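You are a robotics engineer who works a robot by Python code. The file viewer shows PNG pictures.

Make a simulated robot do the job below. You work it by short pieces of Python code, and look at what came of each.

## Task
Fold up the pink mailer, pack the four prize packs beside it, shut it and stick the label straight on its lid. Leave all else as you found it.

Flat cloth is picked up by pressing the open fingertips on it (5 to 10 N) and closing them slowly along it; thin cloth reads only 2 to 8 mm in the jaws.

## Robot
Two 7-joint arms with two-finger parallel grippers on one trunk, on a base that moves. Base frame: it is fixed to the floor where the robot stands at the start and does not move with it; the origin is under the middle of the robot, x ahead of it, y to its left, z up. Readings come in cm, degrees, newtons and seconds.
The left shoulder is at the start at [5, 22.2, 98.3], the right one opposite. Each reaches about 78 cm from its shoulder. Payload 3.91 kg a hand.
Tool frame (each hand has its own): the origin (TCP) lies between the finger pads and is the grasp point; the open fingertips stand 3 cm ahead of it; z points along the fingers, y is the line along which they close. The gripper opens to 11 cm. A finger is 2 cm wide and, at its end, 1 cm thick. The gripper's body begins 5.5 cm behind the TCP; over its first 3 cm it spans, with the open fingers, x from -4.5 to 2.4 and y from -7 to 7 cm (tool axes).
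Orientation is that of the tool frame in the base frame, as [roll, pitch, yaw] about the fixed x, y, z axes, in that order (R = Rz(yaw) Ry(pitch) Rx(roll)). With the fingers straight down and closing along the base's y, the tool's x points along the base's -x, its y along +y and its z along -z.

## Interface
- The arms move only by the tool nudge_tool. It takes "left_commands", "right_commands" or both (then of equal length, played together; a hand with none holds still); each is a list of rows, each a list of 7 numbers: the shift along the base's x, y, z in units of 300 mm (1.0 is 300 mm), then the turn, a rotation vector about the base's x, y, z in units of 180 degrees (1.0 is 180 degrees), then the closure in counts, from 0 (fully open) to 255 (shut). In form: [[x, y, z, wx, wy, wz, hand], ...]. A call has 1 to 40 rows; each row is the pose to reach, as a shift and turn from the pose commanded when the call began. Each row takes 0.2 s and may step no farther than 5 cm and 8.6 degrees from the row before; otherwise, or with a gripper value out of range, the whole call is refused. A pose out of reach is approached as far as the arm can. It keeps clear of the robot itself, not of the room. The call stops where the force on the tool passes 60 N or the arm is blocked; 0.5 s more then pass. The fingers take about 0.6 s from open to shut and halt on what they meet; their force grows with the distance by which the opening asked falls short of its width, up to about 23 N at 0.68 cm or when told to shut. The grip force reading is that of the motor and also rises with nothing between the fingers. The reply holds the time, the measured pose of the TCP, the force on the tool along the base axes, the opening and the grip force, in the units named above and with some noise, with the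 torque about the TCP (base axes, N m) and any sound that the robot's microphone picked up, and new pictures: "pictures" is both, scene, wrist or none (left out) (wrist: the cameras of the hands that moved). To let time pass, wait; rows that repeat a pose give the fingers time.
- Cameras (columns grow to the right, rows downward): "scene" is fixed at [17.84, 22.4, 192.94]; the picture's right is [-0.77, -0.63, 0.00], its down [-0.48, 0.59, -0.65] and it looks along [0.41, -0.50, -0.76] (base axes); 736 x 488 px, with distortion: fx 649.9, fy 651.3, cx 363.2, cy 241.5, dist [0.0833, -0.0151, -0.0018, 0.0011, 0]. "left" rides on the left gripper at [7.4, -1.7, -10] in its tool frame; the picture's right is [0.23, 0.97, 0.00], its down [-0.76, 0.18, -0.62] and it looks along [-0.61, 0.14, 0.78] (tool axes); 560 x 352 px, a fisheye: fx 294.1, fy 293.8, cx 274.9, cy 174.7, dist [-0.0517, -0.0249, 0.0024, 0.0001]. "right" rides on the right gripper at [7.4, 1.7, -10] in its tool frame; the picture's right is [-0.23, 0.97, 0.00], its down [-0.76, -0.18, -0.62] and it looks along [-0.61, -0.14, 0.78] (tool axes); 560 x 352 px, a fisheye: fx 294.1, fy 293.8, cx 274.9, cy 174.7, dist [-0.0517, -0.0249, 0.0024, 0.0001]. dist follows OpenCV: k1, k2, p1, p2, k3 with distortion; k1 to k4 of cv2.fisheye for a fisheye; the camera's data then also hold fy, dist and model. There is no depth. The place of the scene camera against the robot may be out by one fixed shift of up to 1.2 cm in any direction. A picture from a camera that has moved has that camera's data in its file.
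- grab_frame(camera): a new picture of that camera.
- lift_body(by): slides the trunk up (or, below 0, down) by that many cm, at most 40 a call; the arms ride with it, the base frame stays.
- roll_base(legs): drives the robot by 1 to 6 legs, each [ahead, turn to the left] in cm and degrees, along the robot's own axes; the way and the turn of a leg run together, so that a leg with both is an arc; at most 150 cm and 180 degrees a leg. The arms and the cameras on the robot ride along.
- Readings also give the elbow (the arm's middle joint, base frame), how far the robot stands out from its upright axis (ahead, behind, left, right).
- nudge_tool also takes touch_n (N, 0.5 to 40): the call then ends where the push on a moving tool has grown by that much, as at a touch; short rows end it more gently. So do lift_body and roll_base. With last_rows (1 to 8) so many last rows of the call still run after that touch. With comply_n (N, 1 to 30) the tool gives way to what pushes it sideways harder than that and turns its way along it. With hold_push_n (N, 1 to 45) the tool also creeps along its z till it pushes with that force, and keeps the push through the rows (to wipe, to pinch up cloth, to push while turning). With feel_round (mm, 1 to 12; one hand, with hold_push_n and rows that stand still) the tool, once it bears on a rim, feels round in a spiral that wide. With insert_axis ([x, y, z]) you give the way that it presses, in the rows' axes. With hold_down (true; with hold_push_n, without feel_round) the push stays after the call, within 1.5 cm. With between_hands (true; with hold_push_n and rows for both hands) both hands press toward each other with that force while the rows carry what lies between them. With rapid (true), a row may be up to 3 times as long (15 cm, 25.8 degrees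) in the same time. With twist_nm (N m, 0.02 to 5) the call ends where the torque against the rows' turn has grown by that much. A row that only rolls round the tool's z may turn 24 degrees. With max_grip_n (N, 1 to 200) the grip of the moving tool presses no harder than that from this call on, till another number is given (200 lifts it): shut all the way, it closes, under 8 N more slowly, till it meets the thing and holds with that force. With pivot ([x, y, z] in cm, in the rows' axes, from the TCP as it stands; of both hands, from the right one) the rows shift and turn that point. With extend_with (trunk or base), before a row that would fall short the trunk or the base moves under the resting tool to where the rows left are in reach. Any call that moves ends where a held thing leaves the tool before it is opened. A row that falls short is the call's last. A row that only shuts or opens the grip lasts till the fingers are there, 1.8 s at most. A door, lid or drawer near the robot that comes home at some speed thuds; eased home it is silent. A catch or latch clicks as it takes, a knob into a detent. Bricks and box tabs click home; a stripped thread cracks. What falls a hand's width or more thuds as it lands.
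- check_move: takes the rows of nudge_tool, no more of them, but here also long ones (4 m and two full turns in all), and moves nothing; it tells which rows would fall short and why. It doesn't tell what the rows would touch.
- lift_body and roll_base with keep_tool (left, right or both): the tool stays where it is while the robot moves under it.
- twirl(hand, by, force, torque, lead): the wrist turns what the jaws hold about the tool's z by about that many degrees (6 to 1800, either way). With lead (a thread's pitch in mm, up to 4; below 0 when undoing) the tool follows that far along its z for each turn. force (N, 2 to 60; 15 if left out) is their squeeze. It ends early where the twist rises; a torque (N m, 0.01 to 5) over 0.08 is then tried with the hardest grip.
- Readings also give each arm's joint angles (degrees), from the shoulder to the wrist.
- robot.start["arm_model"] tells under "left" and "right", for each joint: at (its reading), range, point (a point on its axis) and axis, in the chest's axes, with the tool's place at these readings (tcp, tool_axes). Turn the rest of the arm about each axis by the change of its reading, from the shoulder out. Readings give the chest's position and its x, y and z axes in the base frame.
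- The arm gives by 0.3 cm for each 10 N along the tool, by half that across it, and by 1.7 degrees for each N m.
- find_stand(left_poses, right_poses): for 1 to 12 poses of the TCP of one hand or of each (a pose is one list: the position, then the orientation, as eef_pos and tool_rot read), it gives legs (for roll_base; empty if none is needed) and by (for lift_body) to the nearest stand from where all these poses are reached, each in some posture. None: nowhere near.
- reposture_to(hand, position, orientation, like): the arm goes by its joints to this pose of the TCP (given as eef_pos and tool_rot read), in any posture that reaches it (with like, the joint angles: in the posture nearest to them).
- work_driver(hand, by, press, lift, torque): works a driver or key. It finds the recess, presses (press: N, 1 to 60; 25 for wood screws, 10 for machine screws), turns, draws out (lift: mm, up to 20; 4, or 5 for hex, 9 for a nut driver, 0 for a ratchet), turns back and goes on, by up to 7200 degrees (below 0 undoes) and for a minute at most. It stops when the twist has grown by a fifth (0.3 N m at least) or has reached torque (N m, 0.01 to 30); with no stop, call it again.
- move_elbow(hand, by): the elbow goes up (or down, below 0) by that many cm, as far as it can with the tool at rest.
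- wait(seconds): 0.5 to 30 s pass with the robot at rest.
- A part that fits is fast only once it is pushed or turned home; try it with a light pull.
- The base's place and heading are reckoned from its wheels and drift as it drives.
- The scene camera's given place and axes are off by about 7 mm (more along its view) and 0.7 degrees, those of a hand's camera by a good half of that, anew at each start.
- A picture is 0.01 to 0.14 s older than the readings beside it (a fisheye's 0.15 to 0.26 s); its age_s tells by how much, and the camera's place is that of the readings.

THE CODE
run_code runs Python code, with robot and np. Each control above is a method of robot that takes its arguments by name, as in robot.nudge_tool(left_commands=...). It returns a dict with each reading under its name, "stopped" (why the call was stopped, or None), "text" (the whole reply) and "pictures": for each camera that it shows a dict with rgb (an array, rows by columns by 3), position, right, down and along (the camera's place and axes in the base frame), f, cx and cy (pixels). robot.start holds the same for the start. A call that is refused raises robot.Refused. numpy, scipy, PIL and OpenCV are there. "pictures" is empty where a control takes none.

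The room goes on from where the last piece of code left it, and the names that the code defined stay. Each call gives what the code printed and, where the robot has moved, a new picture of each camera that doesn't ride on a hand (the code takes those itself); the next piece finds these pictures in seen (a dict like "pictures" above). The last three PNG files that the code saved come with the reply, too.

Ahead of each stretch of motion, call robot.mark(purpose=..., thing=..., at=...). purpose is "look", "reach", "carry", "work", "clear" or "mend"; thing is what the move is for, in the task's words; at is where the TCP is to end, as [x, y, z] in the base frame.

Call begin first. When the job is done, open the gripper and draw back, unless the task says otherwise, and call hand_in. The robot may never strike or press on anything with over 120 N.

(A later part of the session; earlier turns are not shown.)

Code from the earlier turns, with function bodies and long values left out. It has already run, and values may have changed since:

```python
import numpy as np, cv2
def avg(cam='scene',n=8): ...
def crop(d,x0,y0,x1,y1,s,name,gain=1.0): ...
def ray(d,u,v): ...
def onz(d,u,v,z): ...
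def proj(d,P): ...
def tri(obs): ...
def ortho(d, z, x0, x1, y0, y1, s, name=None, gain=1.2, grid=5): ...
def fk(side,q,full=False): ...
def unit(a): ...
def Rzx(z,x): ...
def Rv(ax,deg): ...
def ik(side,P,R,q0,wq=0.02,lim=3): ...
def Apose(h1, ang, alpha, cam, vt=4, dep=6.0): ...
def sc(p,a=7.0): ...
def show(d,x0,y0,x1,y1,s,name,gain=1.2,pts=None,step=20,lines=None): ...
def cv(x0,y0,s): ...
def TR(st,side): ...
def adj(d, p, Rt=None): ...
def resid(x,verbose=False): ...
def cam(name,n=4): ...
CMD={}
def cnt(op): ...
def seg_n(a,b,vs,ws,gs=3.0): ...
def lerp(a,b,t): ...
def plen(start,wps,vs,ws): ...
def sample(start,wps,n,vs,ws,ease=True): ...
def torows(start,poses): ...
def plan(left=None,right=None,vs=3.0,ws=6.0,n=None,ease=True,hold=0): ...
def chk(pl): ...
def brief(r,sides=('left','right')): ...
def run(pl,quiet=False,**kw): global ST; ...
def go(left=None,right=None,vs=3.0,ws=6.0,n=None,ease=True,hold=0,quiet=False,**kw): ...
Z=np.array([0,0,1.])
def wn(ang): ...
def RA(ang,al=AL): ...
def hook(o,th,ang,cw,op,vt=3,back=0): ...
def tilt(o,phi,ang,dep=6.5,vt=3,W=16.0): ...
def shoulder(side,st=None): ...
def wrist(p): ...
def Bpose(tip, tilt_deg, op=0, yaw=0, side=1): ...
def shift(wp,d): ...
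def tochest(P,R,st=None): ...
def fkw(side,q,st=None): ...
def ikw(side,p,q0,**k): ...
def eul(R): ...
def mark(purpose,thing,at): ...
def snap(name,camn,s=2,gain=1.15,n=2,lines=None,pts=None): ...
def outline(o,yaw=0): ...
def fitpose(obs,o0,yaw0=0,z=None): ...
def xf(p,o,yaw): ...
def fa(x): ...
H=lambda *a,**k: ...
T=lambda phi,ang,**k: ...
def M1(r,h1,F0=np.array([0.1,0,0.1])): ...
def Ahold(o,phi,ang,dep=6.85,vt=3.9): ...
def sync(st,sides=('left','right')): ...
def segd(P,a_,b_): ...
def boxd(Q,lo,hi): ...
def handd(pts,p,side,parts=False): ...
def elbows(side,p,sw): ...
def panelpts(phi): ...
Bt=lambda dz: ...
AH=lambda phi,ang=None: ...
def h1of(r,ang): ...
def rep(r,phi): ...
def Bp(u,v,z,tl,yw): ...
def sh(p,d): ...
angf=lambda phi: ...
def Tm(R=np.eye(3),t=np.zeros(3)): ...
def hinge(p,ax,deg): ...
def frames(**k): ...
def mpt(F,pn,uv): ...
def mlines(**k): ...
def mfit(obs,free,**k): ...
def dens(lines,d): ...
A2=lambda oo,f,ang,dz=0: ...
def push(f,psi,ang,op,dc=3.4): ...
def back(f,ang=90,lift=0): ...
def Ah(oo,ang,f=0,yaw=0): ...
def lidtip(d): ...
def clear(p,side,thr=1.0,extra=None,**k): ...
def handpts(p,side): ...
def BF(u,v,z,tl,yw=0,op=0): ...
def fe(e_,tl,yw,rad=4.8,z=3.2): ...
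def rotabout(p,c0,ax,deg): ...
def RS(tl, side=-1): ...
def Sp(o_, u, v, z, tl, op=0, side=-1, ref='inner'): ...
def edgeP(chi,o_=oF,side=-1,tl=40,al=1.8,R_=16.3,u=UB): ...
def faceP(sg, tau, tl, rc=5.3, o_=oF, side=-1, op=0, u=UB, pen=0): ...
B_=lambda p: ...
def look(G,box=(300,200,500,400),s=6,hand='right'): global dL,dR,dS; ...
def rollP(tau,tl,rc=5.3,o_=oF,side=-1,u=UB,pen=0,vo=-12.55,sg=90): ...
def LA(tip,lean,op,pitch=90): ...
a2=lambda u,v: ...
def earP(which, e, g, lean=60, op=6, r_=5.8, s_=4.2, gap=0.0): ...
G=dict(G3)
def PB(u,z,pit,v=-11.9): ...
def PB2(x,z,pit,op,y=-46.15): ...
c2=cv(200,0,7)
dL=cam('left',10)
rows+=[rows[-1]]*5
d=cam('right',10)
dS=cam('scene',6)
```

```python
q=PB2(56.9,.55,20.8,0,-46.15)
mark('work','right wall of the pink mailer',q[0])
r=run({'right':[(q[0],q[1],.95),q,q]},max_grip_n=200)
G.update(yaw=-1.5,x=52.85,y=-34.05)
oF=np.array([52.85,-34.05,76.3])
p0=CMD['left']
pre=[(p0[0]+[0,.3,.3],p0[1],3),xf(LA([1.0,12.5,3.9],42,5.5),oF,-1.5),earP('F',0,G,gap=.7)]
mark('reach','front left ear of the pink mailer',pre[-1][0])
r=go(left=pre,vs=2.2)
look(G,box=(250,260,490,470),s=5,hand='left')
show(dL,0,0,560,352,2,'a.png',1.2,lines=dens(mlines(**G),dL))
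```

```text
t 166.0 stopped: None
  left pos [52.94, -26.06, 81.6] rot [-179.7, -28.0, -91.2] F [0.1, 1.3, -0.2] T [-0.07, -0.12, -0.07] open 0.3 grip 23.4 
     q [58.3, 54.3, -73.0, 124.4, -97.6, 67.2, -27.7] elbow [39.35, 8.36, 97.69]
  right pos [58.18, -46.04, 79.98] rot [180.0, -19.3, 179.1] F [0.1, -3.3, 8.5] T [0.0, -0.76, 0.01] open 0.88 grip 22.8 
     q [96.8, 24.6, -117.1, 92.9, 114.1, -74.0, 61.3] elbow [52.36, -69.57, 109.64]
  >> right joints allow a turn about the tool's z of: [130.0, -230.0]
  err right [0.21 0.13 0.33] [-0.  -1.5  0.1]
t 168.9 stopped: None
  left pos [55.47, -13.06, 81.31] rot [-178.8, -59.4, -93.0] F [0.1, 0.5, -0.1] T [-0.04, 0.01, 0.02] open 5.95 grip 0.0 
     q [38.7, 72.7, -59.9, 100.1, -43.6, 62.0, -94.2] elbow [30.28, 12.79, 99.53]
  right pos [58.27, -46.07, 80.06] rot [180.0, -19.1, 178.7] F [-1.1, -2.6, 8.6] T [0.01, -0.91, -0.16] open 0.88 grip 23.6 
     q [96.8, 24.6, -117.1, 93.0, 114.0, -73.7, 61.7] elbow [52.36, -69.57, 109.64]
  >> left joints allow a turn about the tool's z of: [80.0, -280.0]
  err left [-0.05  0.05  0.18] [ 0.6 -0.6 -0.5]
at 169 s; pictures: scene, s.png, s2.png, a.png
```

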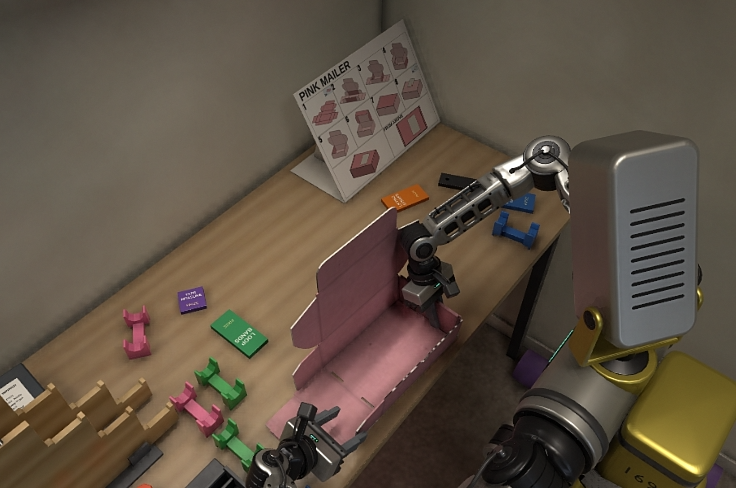

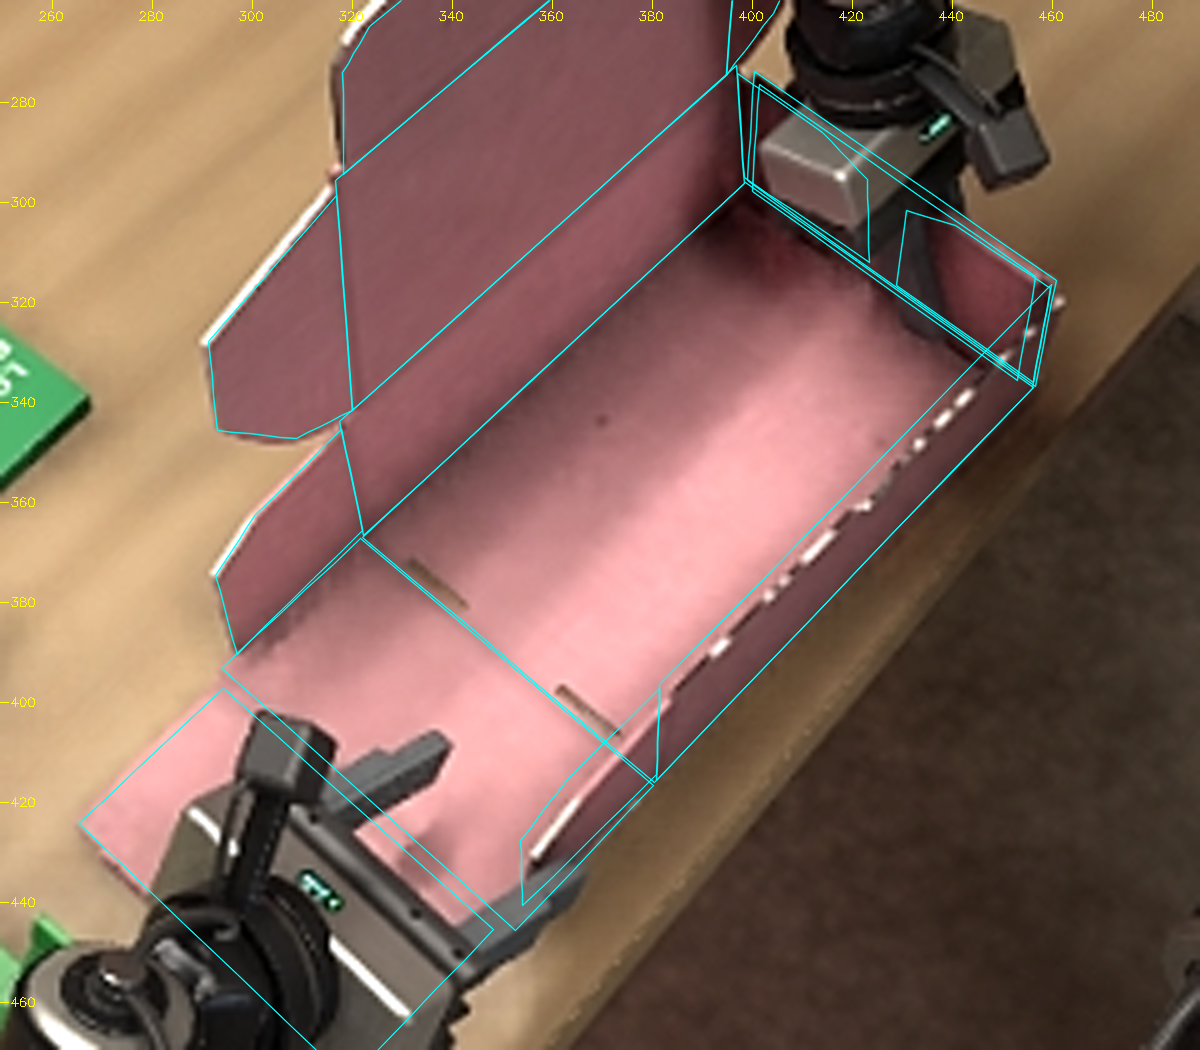

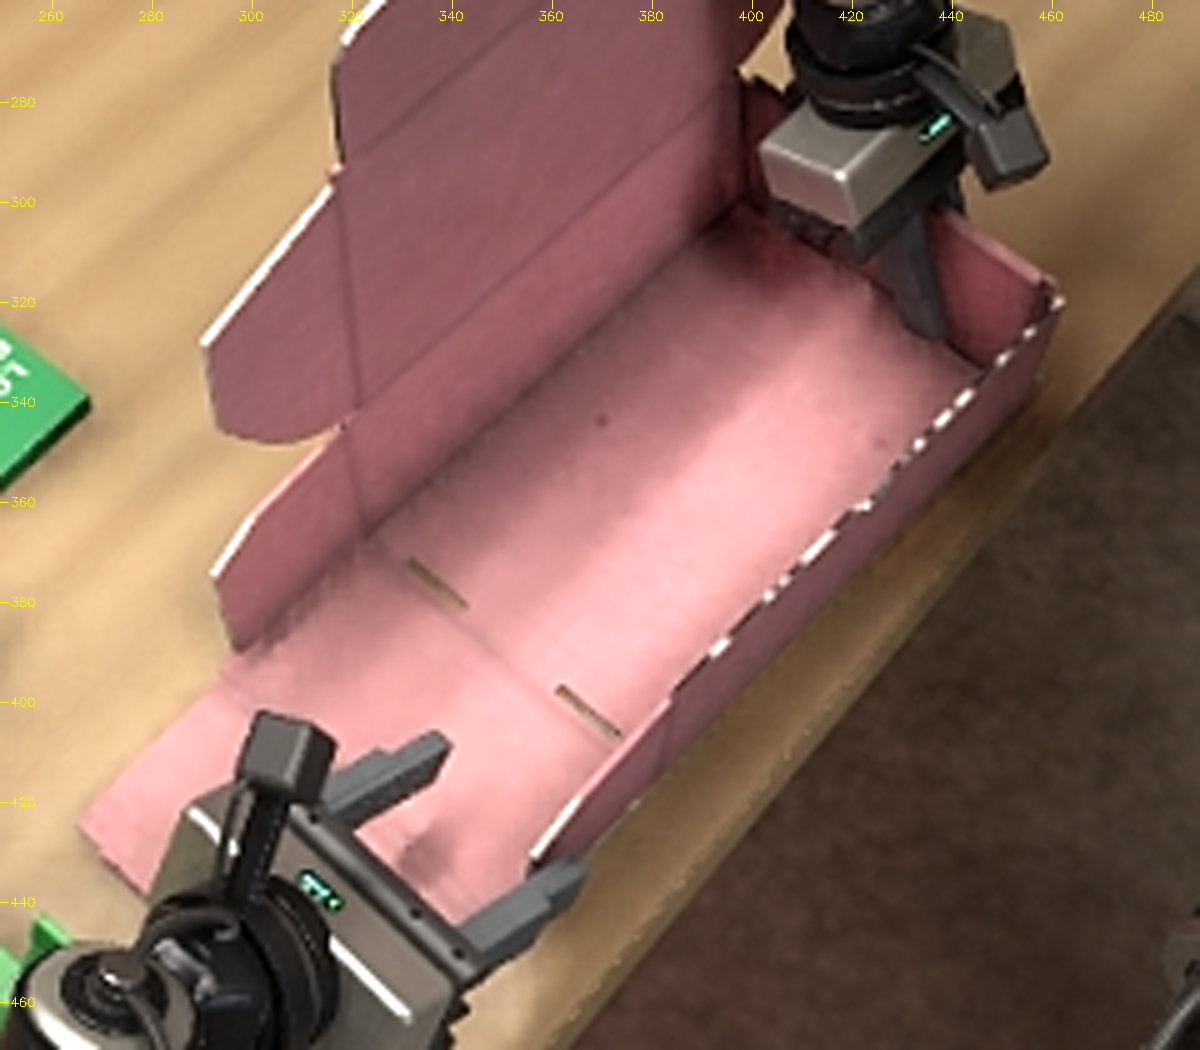

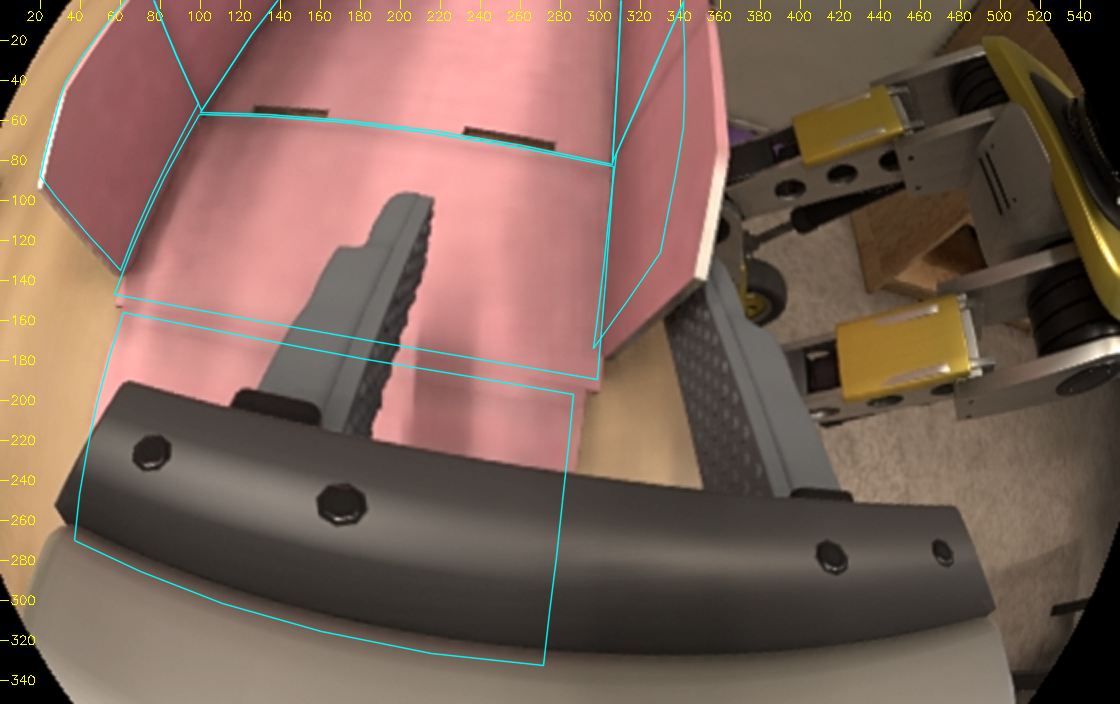

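```python
c=cv(250,260,5)
obs=[(dS,'front',(-7.6,-12.1,-.14),c(1060,301)),(dS,'base',(12.25,11.7),c(438,584)),(dS,'base',(3.9,11.7),c(588,711)),(dS,'eBL',(22,19.45,-.14),c(216,574)),(dS,'eFL',(-5.85,19.45,-.14),c(535,857)),(dS,'inL',(15.4,28.35),c(78,821)),
     (dL,'base',(12.25,11.7),a2(291,111)),(dL,'base',(3.9,11.7),a2(509,139)),(dL,'eBL',(22,19.45,-.14),a2(40,187)),(dL,'eFL',(-5.85,19.45,-.14),a2(702,279)),(dL,'outL',(0.05,20.15),a2(598,391)),(dL,'outL',(16.1,20.15),a2(116,305))]
G=mfit(obs,['x','y','yaw','h1','h2','eFL'],**G)
oF=np.array([G['x'],G['y'],76.3])
fold=[earP('F',e,G) for e in list(range(0,131,10))]
mark('work','front left ear of the pink mailer',earP('F',150,G)[0])
r=run({'left':fold})
r=run({'left':[earP('F',e,G) for e in (135,140,145,150,155,160)]},touch_n=3.5)
snap('a.png','left',lines=mlines(**{**G,'eFL':150}));
```

```text
{'x': 52.7, 'y': -33.7, 'yaw': -1.8, 'h1': 87.3, 'h2': 86.2, 'eFL': -1.2} res [0.2, -0.2, -0.5, 1.6, -0.2, 1.9, -0.5, 1.7, -0.5, 1.3, -0.9, 1.7, -1.4, 0.1, 0.4, 0.3, -0.5, -1.1, 0.0, -0.7, 0.8, 0.0, -1.2, -1.8]
t 172.0 stopped: None
  left pos [61.29, -22.08, 81.6] rot [-179.2, -59.7, -93.2] F [0.8, 0.3, -0.2] T [0.02, -0.02, -0.03] open 5.92 grip 0.0 
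     q [48.6, 55.3, -64.6, 94.0, -53.6, 58.6, -81.1] elbow [37.62, 8.62, 95.81]
  right pos [58.27, -46.09, 80.06] rot [179.9, -19.1, 178.8] F [-0.8, -1.7, 9.2] T [-0.02, -0.88, -0.05] open 0.88 grip 22.4 
     q [97.1, 24.3, -117.8, 93.0, 114.3, -73.1, 61.4] elbow [52.53, -69.5, 109.83]
  >> left joints allow a turn about the tool's z of: [100.0, -300.0]
  err left [ 0.04 -0.06  0.25] [ 0.3 -0.4 -0.7]
t 173.6 stopped: None
  left pos [58.96, -24.01, 81.32] rot [-179.1, -59.8, -93.5] F [0.1, 0.0, -0.4] T [-0.01, -0.04, 0.01] open 5.92 grip 0.1 
     q [47.1, 56.6, -65.6, 100.6, -56.0, 53.8, -77.7] elbow [36.78, 9.11, 95.81]
  right pos [58.28, -46.09, 80.07] rot [180.0, -19.2, 178.8] F [-1.6, -3.1, 9.7] T [-0.02, -0.93, -0.08] open 0.88 grip 23.3 
     q [97.0, 24.3, -117.8, 92.8, 114.4, -73.2, 61.3] elbow [52.53, -69.5, 109.83]
  >> left joints allow a turn about the tool's z of: [100.0, -300.0]
  err left [-0.09 -0.13  0.07] [ 0.2 -0.5 -0.9]
at 174 s; pictures: scene, a.png
```

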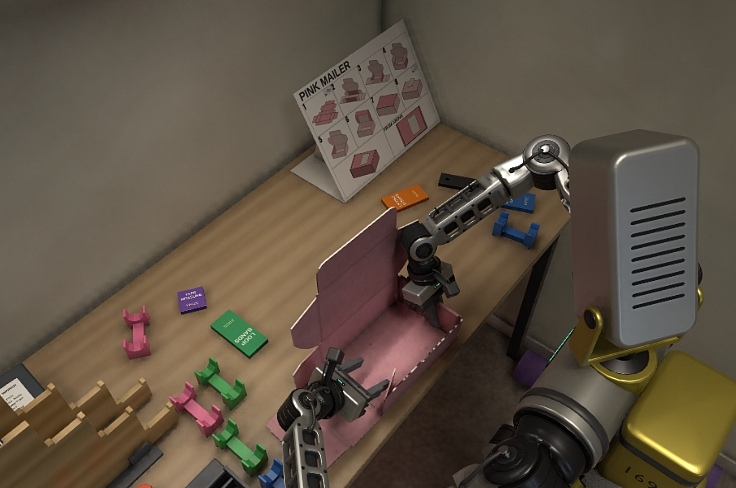

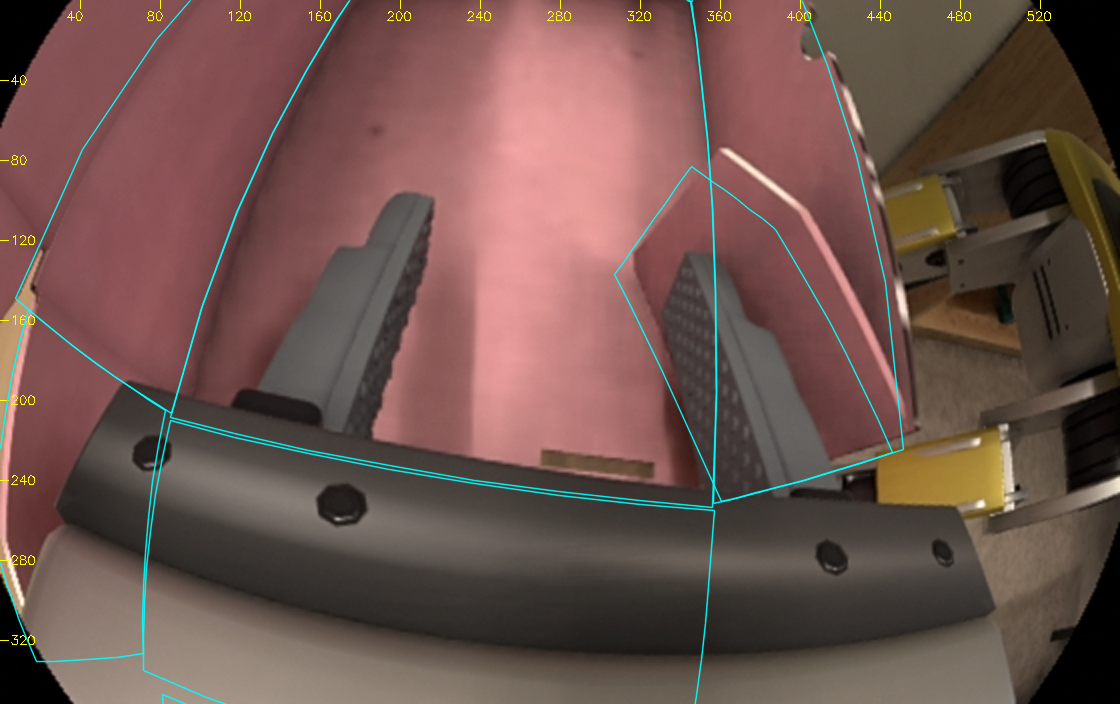

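```python
r=run({'left':[earP('F',e,G) for e in (165,170)]},touch_n=3.5)
r=robot.wait(seconds=3.5);brief(r,('left',))
out=[earP('F',e,G) for e in(150,125,100,80)]+[sh(earP('F',70,G),[0,2.5,0]),sh(earP('B',0,G,gap=.8),[-2,3.0,0]),sh(earP('B',0,G,gap=.8),[0,2.2,0]),earP('B',0,G,gap=.8)]
for p in sample(earP('F',80,G),out[4:],8,3,6,False): print((p[0]-oF).round(1),clear(p,'left',1.0,**{**G,'eFL':85}))
```

```text
t 174.4 stopped: None
  left pos [58.17, -24.29, 81.34] rot [-179.3, -59.9, -93.1] F [0.8, -1.1, -0.1] T [0.02, 0.01, 0.01] open 5.92 grip 0.1 
     q [46.3, 57.6, -65.9, 103.0, -56.6, 52.3, -76.8] elbow [36.07, 9.19, 95.99]
  right pos [58.27, -46.09, 80.06] rot [180.0, -19.1, 178.8] F [-0.8, -3.4, 8.7] T [0.0, -0.95, -0.05] open 0.88 grip 23.2 
     q [97.0, 24.3, -117.8, 92.9, 114.3, -73.2, 61.4] elbow [52.53, -69.5, 109.83]
  >> left joints allow a turn about the tool's z of: [100.0, -300.0]
  err left [ 0.05 -0.05  0.13] [ 0.1 -0.4 -0.7]
t 177.9 stopped: None
  left pos [58.16, -24.28, 81.37] rot [-179.1, -59.7, -93.3] F [0.6, 0.4, -1.1] T [0.03, -0.07, 0.03] open 5.92 grip 0.1 
     q [46.3, 57.6, -65.8, 103.1, -56.6, 52.4, -76.9] elbow [36.27, 9.43, 96.0]
[ 9.4 17.9  5.1] []
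[ 9.3 19.6  5.1] []
[10.3 20.8  5. ] []
[11.5 22.   4.9] []
[12.7 23.1  4.8] []
[14.1 23.2  4.7] []
[15.1 22.2  4.7] []
[15.1 20.5  4.7] []
at 178 s; pictures: scene
```

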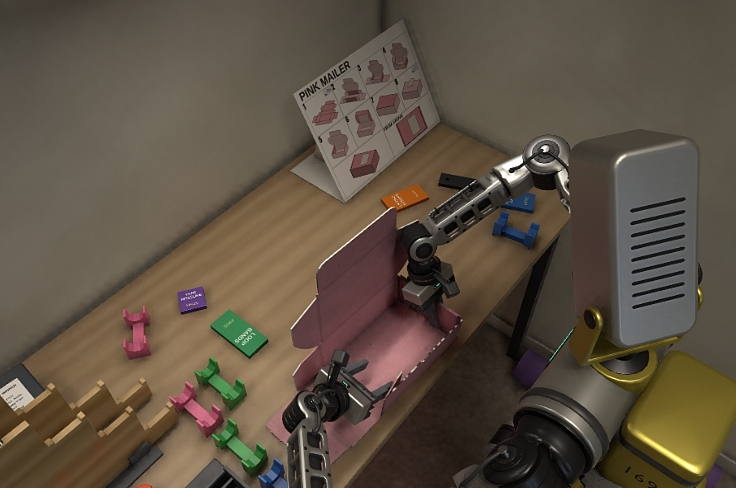

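```python
mark('reach','back left ear of the pink mailer',out[-1][0])
r=go(left=out,vs=2.0)
G.update(eFL=88)
look(G,box=(250,260,490,470),s=5,hand='left')
show(dL,0,0,560,352,2,'a.png',1.2,lines=dens(mlines(**G),dL))
```

```text
t 180.5 stopped: None
  left pos [67.66, -13.41, 81.03] rot [-179.2, -59.7, -93.3] F [0.3, 0.4, -0.2] T [-0.01, 0.01, 0.0] open 5.98 grip 0.0 
     q [53.1, 49.4, -60.1, 66.4, -50.5, 77.9, -93.7] elbow [39.95, 6.82, 95.6]
  right pos [58.28, -46.06, 80.07] rot [179.9, -19.1, 178.7] F [-0.4, -1.8, 9.6] T [0.0, -0.94, -0.14] open 0.88 grip 23.1 
     q [97.0, 24.3, -117.8, 92.8, 114.3, -73.1, 61.4] elbow [52.53, -69.5, 109.83]
  >> left joints allow a turn about the tool's z of: [80.0, -290.0]
  err left [-0.09 -0.26  0.01] [ 0.3 -0.4 -0.8]
at 181 s; pictures: scene, s.png, s2.png, a.png
```

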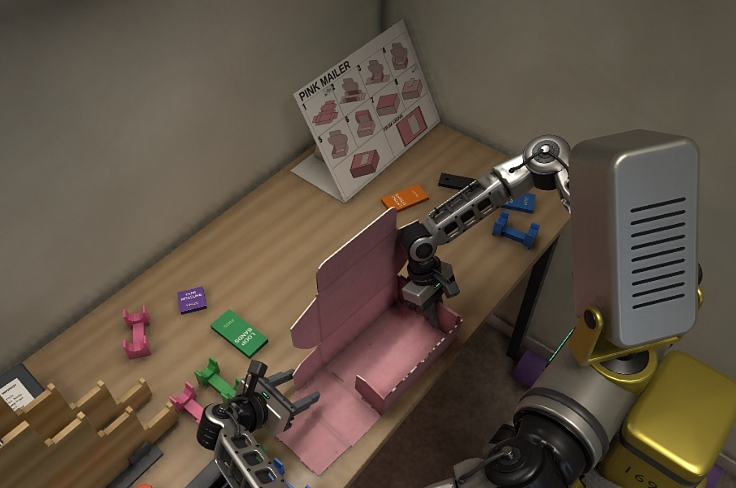

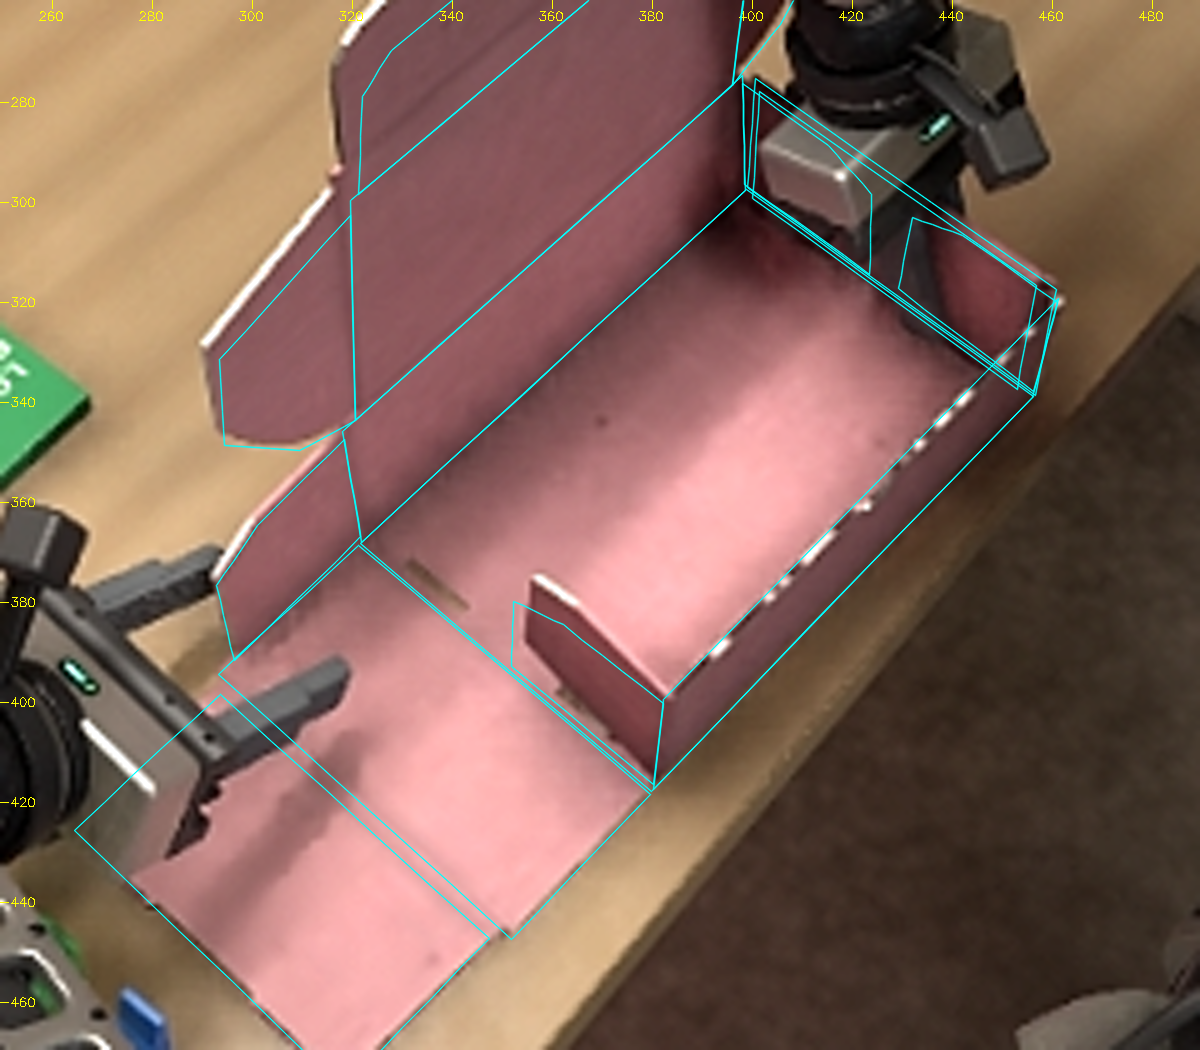

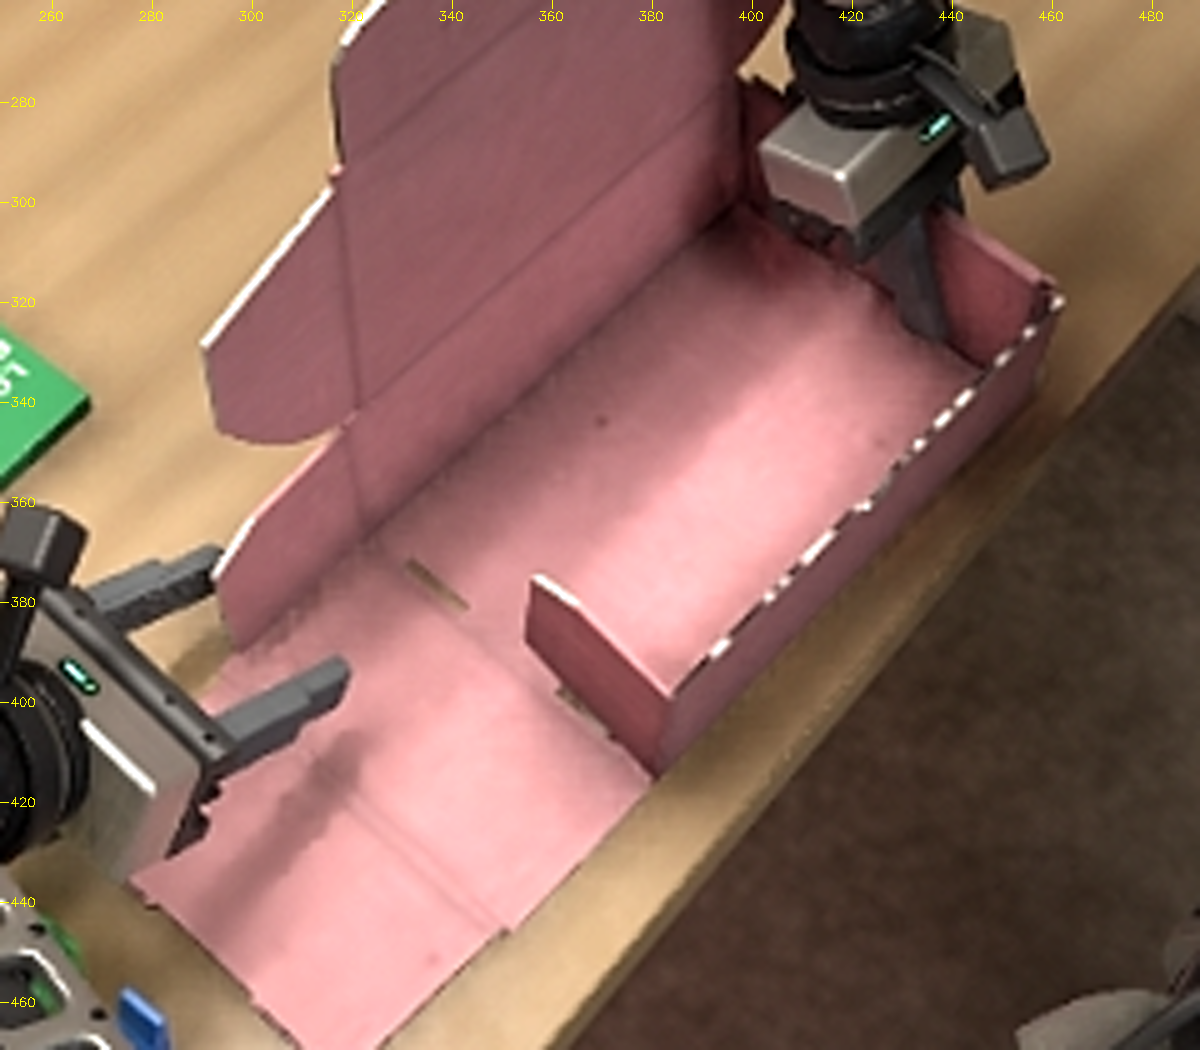

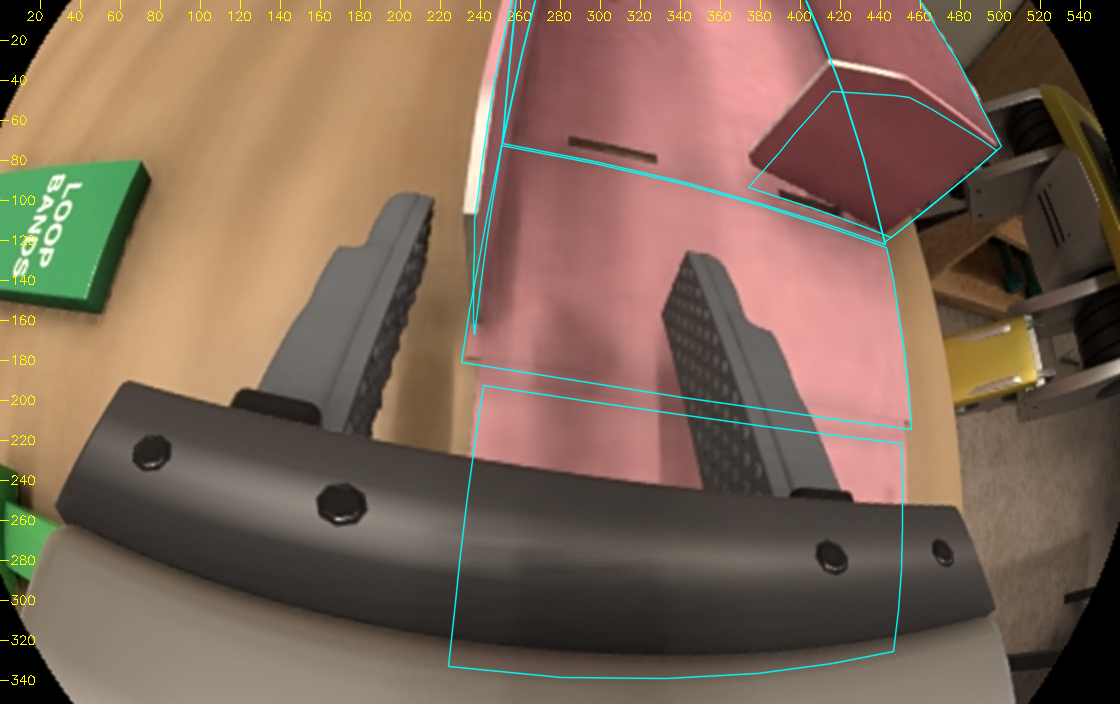

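```python
G.update(x=52.8,y=-33.95,yaw=-1.6,h1=86,h2=84.7,eFL=99);oF=np.array([52.8,-33.95,76.3])
def tobox(P,g): return Rv(Z,-g['yaw'])@(np.array(P)-[g['x'],g['y'],76.3])
def earB(e):
    p=earP('B',e,G)
    if e>=90:
        op=6+2*(tobox(p[0],G)[0]-8.3);op=float(np.clip(op,6,10.2));p=earP('B',e,G,op=op)
    return p
es=list(range(0,131,10))+[138,146,153,159,164]
fold=[earB(e) for e in es]
for e,p in zip(es,fold):
    if e>=70: print(e,tobox(p[0],G).round(1),round(p[2],1),clear(p,'left',.9,**{**G,'eBL':e,'eFL':max(99,e-3)}))
mark('work','back left ear of the pink mailer',fold[-1][0])
r=run({'left':fold[:14]},quiet=True)
r=run({'left':fold[14:]},touch_n=5)
snap('a.png','left',lines=mlines(**{**G,'eFL':160,'eBL':164}));
```

```text
70 [ 7.7 17.6  5.3] 6 ['f-1-eBL:0.4']
80 [ 7.4 16.6  5.3] 6 ['f-1-eBL:0.4']
90 [ 7.2 15.5  5.4] 6.0 ['f-1-eBL:0.4']
100 [ 7.2 14.6  5.3] 6.0 ['f1-eFL:0.0', 'f-1-eBL:0.4']
110 [ 7.4 13.6  5.3] 6.0 ['f1-eFL:-0.2', 'f-1-eBL:0.5']
120 [ 7.7 12.8  5.3] 6.0 ['f1-eFL:-0.1', 'f-1-eBL:0.5']
130 [ 8.2 11.9  5.3] 6.0 ['f1-eFL:0.4', 'f-1-eBL:0.5']
138 [ 8.3 11.3  5.2] 6.7 ['f1-eFL:0.4', 'f-1-eBL:0.5']
146 [ 8.3 10.8  5.2] 7.8 ['f1-eFL:0.4', 'f-1-eBL:0.5']
153 [ 8.3 10.4  5.1] 8.8 ['f1-eFL:0.4', 'f-1-eBL:0.4']
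159 [ 8.3 10.1  5.1] 9.9 ['f1-eFL:0.4', 'f-1-eBL:0.4']
164 [8.6 9.8 5. ] 10.2 ['f1-eFL:0.8', 'f-1-eBL:0.4']
t 185.1 stopped: None
  left pos [61.6, -24.36, 81.34] rot [-178.6, -59.7, -93.5] F [0.5, 1.0, 0.0] T [-0.01, 0.01, 0.02] open 10.21 grip 0.1 
     q [49.4, 52.5, -65.0, 95.0, -56.6, 56.4, -77.3] elbow [38.44, 7.94, 94.99]
  right pos [58.28, -46.04, 80.07] rot [180.0, -19.2, 178.9] F [0.0, -0.8, 8.8] T [-0.03, -0.94, -0.13] open 0.88 grip 23.1 
     q [97.3, 24.4, -117.6, 93.0, 114.5, -73.4, 61.5] elbow [52.22, -69.6, 109.69]
  >> left joints allow a turn about the tool's z of: [100.0, -300.0]
  err left [-0.04  0.    0.01] [ 0.3 -0.7 -0.7]
at 185 s; pictures: scene, a.png
```

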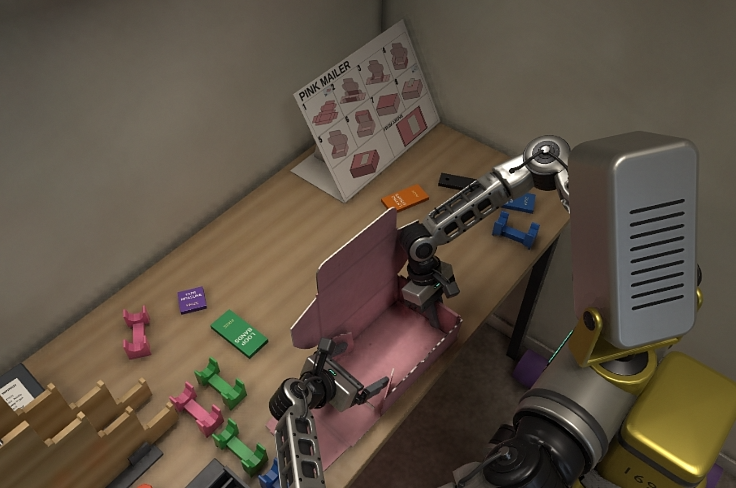

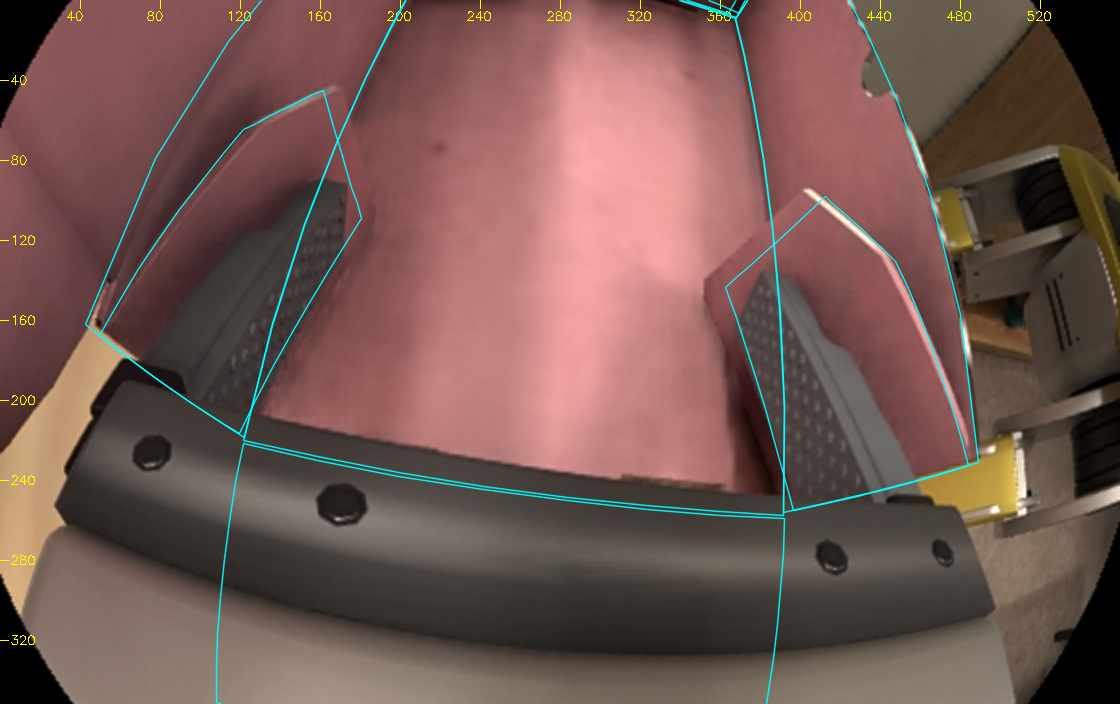

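```python
def LB(tip,lean,op,g=None,pitch=90):
    g=g or G;R=Rv(Z,g['yaw'])@RA(pitch,lean);return (np.array([g['x'],g['y'],76.3])+Rv(Z,g['yaw'])@np.array(tip,float)-3*R[:,2],R,op)
G.update(eFL=100,eBL=95)
out=[LB([8.2,9.3,3.6],60,8.5),LB([8.2,12.5,4.2],55,7.5),LB([8.1,14.5,6.5],42,7),LB([8.1,14,9.2],25,7),LB([8.1,11.6,9.0],8,7)]
for p in sample(CMD['left'],out,12,3,6,False): print(tobox(p[0],G).round(1),clear(p,'left',1.0,**G))
chk({'left':out+[LB([8.1,11.6,6.6],8,6)]});
```

```text
[ 8.2 12.2  5.2] ['f1-eFL:-0.3', 'f-1-eBL:-0.4']
[ 8.2 14.5  5.8] ['f1-eFL:0.2', 'f-1-eBL:-0.1']
[ 8.2 15.4  6.8] ['f-1-eBL:0.7']
[ 8.1 16.   7.8] []
[ 8.1 16.5  8.8] []
[ 8.1 16.1  9.7] []
[ 8.1 15.8 10.6] []
[ 8.1 15.4 11.5] []
[ 8.1 14.8 11.9] []
[ 8.1 13.9 11.9] []
[ 8.1 12.9 12. ] []
[ 8.1 12.  12. ] []
every row is in reach
at 185 s; pictures: scene
```

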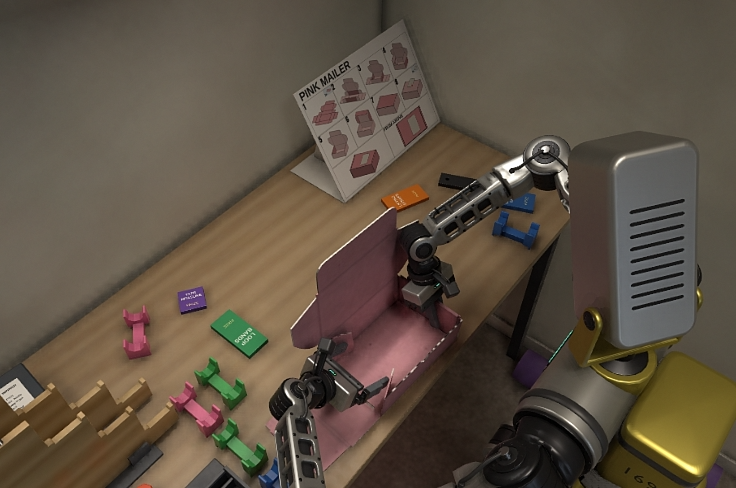

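```python
r=robot.wait(seconds=3.2)
mark('reach','left ears of the pink mailer',out[-1][0])
r=go(left=out,vs=2.2)
look(G,box=(250,260,490,470),s=5,hand='left')
show(dL,0,0,560,352,2,'a.png',1.2,lines=dens(mlines(**G),dL))
```

```text
t 190.8 stopped: None
  left pos [61.16, -22.25, 88.3] rot [179.5, -7.6, -92.4] F [0.6, -0.3, 0.7] T [0.02, 0.0, -0.01] open 7.06 grip 0.0 
     q [80.3, 43.1, -78.0, 106.4, -91.0, 90.8, -30.9] elbow [45.75, 4.35, 103.87]
  right pos [58.29, -46.04, 80.07] rot [180.0, -19.2, 178.9] F [-0.7, -1.9, 7.9] T [-0.01, -0.88, -0.13] open 0.88 grip 23.0 
     q [97.3, 24.3, -117.7, 93.0, 114.5, -73.3, 61.5] elbow [52.22, -69.6, 109.69]
  >> left joints allow a turn about the tool's z of: [140.0, -200.0]
  err left [-0.07 -0.09  0.03] [ 0.4  0.5 -0.9]
at 191 s; pictures: scene, s.png, s2.png, a.png
```

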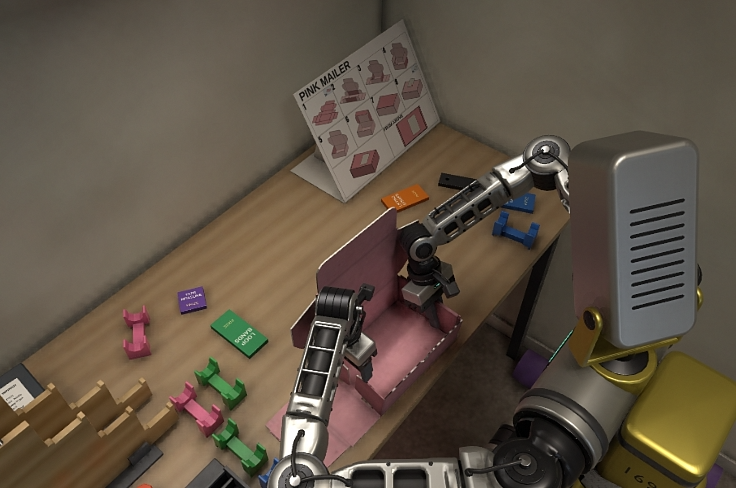

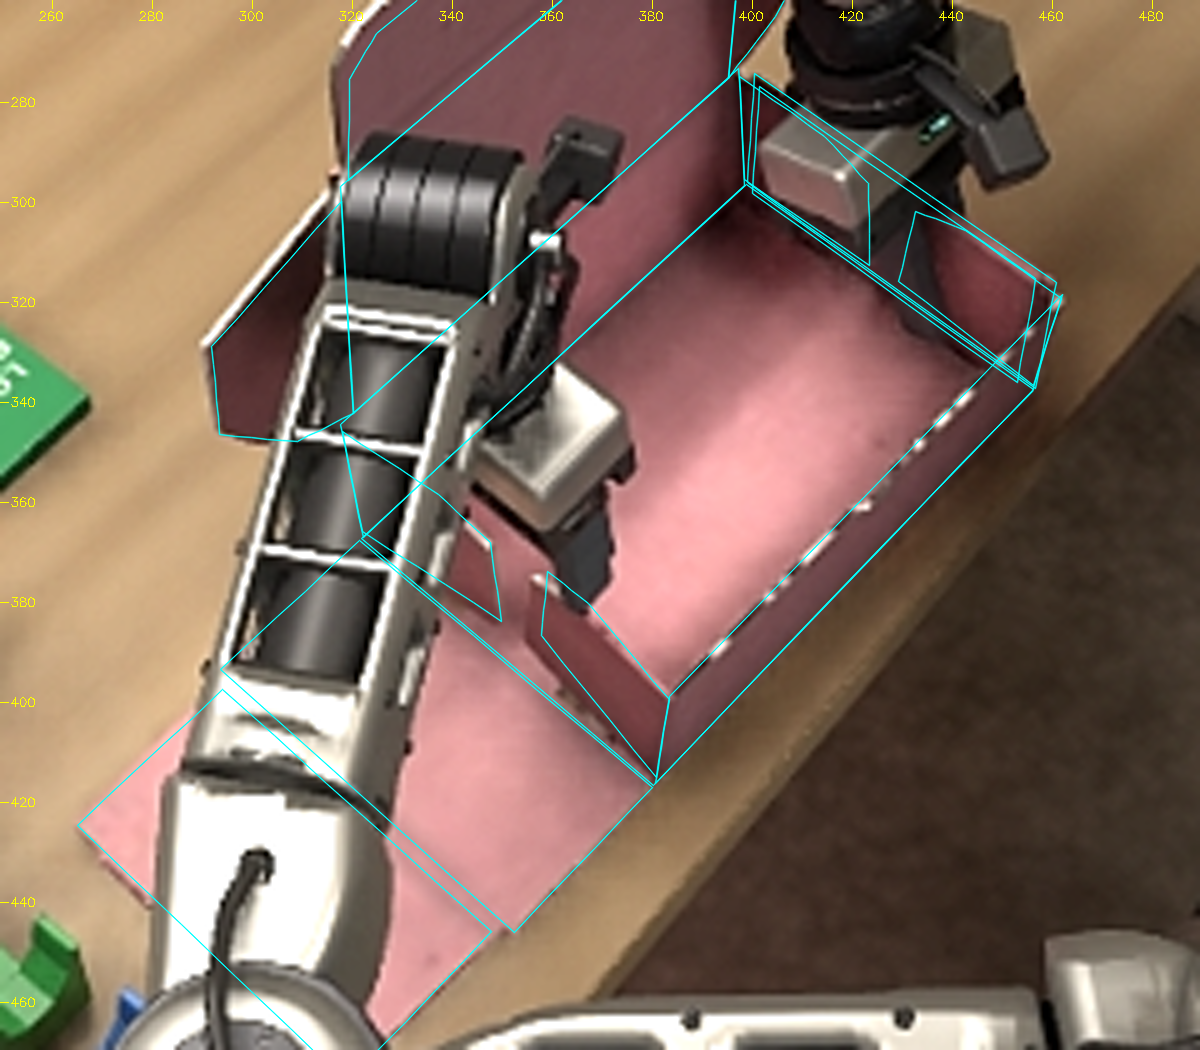

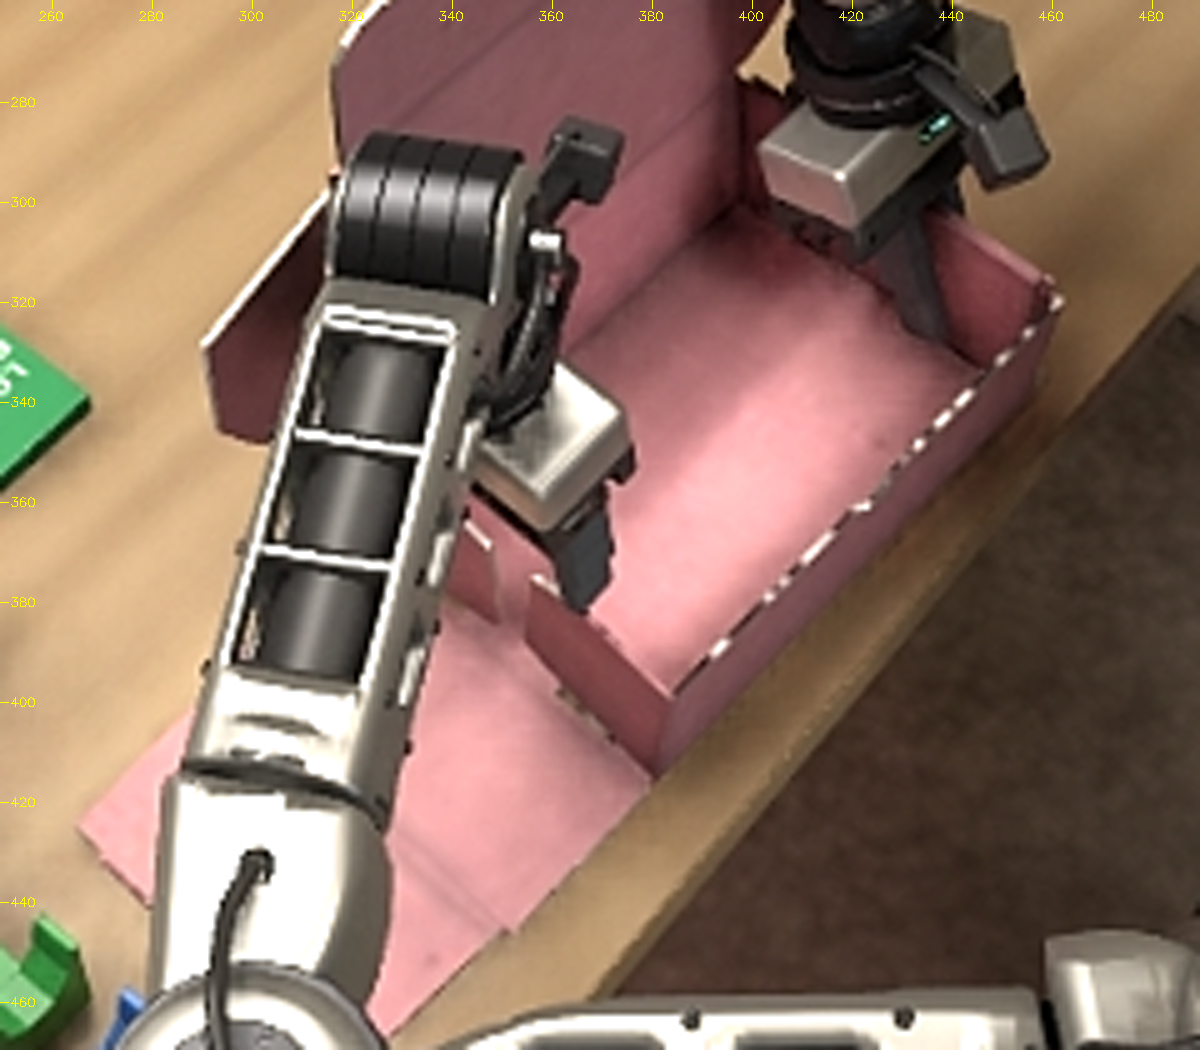

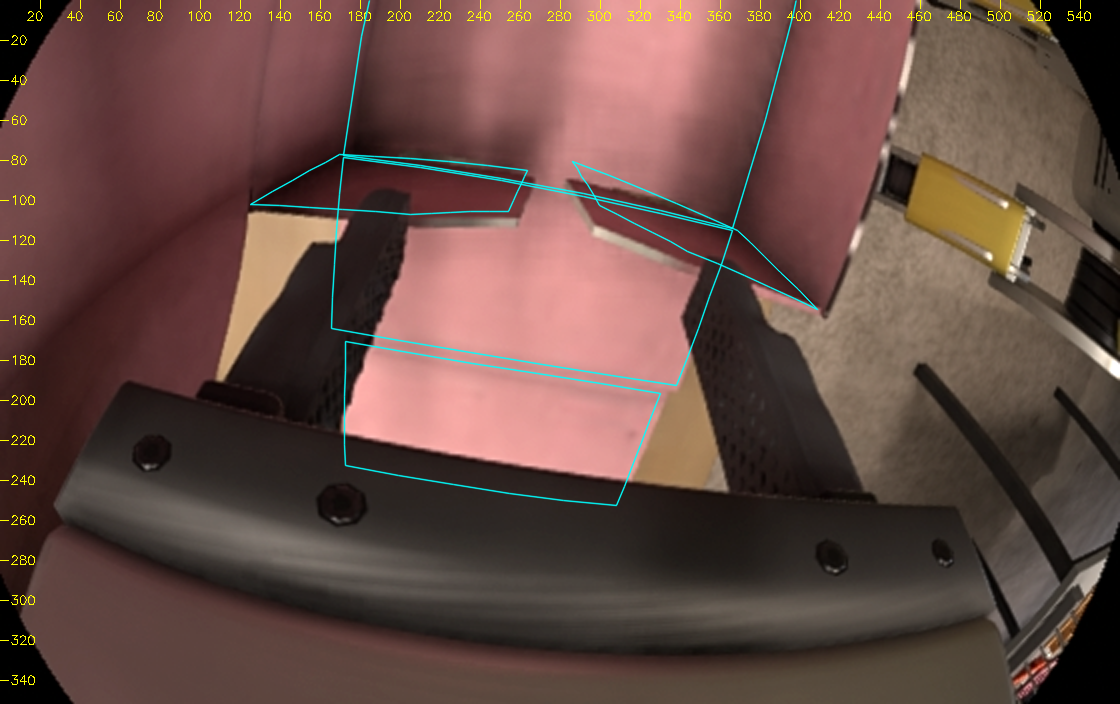

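```python
rows=[LB([8.15,11.9,z],6,op) for z,op in[(8.4,7.2),(7.9,7.2),(7.6,7.2),(7.3,7.2),(7.05,6.85),(6.8,6.5),(6.6,6.5),(6.6,6.5)]]
mark('work','left ears of the pink mailer',rows[-1][0])
r=run({'left':rows},touch_n=24)
G.update(h1=90,h2=90,eFL=93,eBL=92,h3=6)
look(G,box=(250,200,490,430),s=5,hand='left')
show(dL,0,0,560,352,2,'a.png',1.2,lines=dens(mlines(**G),dL))
```

```text
t 192.7 stopped: None
  left pos [61.22, -22.09, 86.67] rot [-179.9, -5.9, -92.4] F [-3.0, 0.4, 12.1] T [-0.01, 0.03, 0.0] open 6.43 grip 0.1 
     q [79.1, 42.7, -79.5, 106.5, -93.9, 90.0, -30.7] elbow [45.81, 4.21, 103.27]
  right pos [58.27, -46.03, 79.84] rot [179.9, -18.7, 178.9] F [0.6, -0.9, 6.2] T [-0.05, -1.22, -0.14] open 0.88 grip 23.3 
     q [97.2, 24.3, -117.8, 93.1, 114.2, -73.0, 61.7] elbow [52.22, -69.6, 109.69]
  >> left joints allow a turn about the tool's z of: [140.0, -200.0]
  err left [-0.07 -0.12  0.79] [ 0.1 -0.1 -0.8]
at 193 s; pictures: scene, s.png, s2.png, a.png
```

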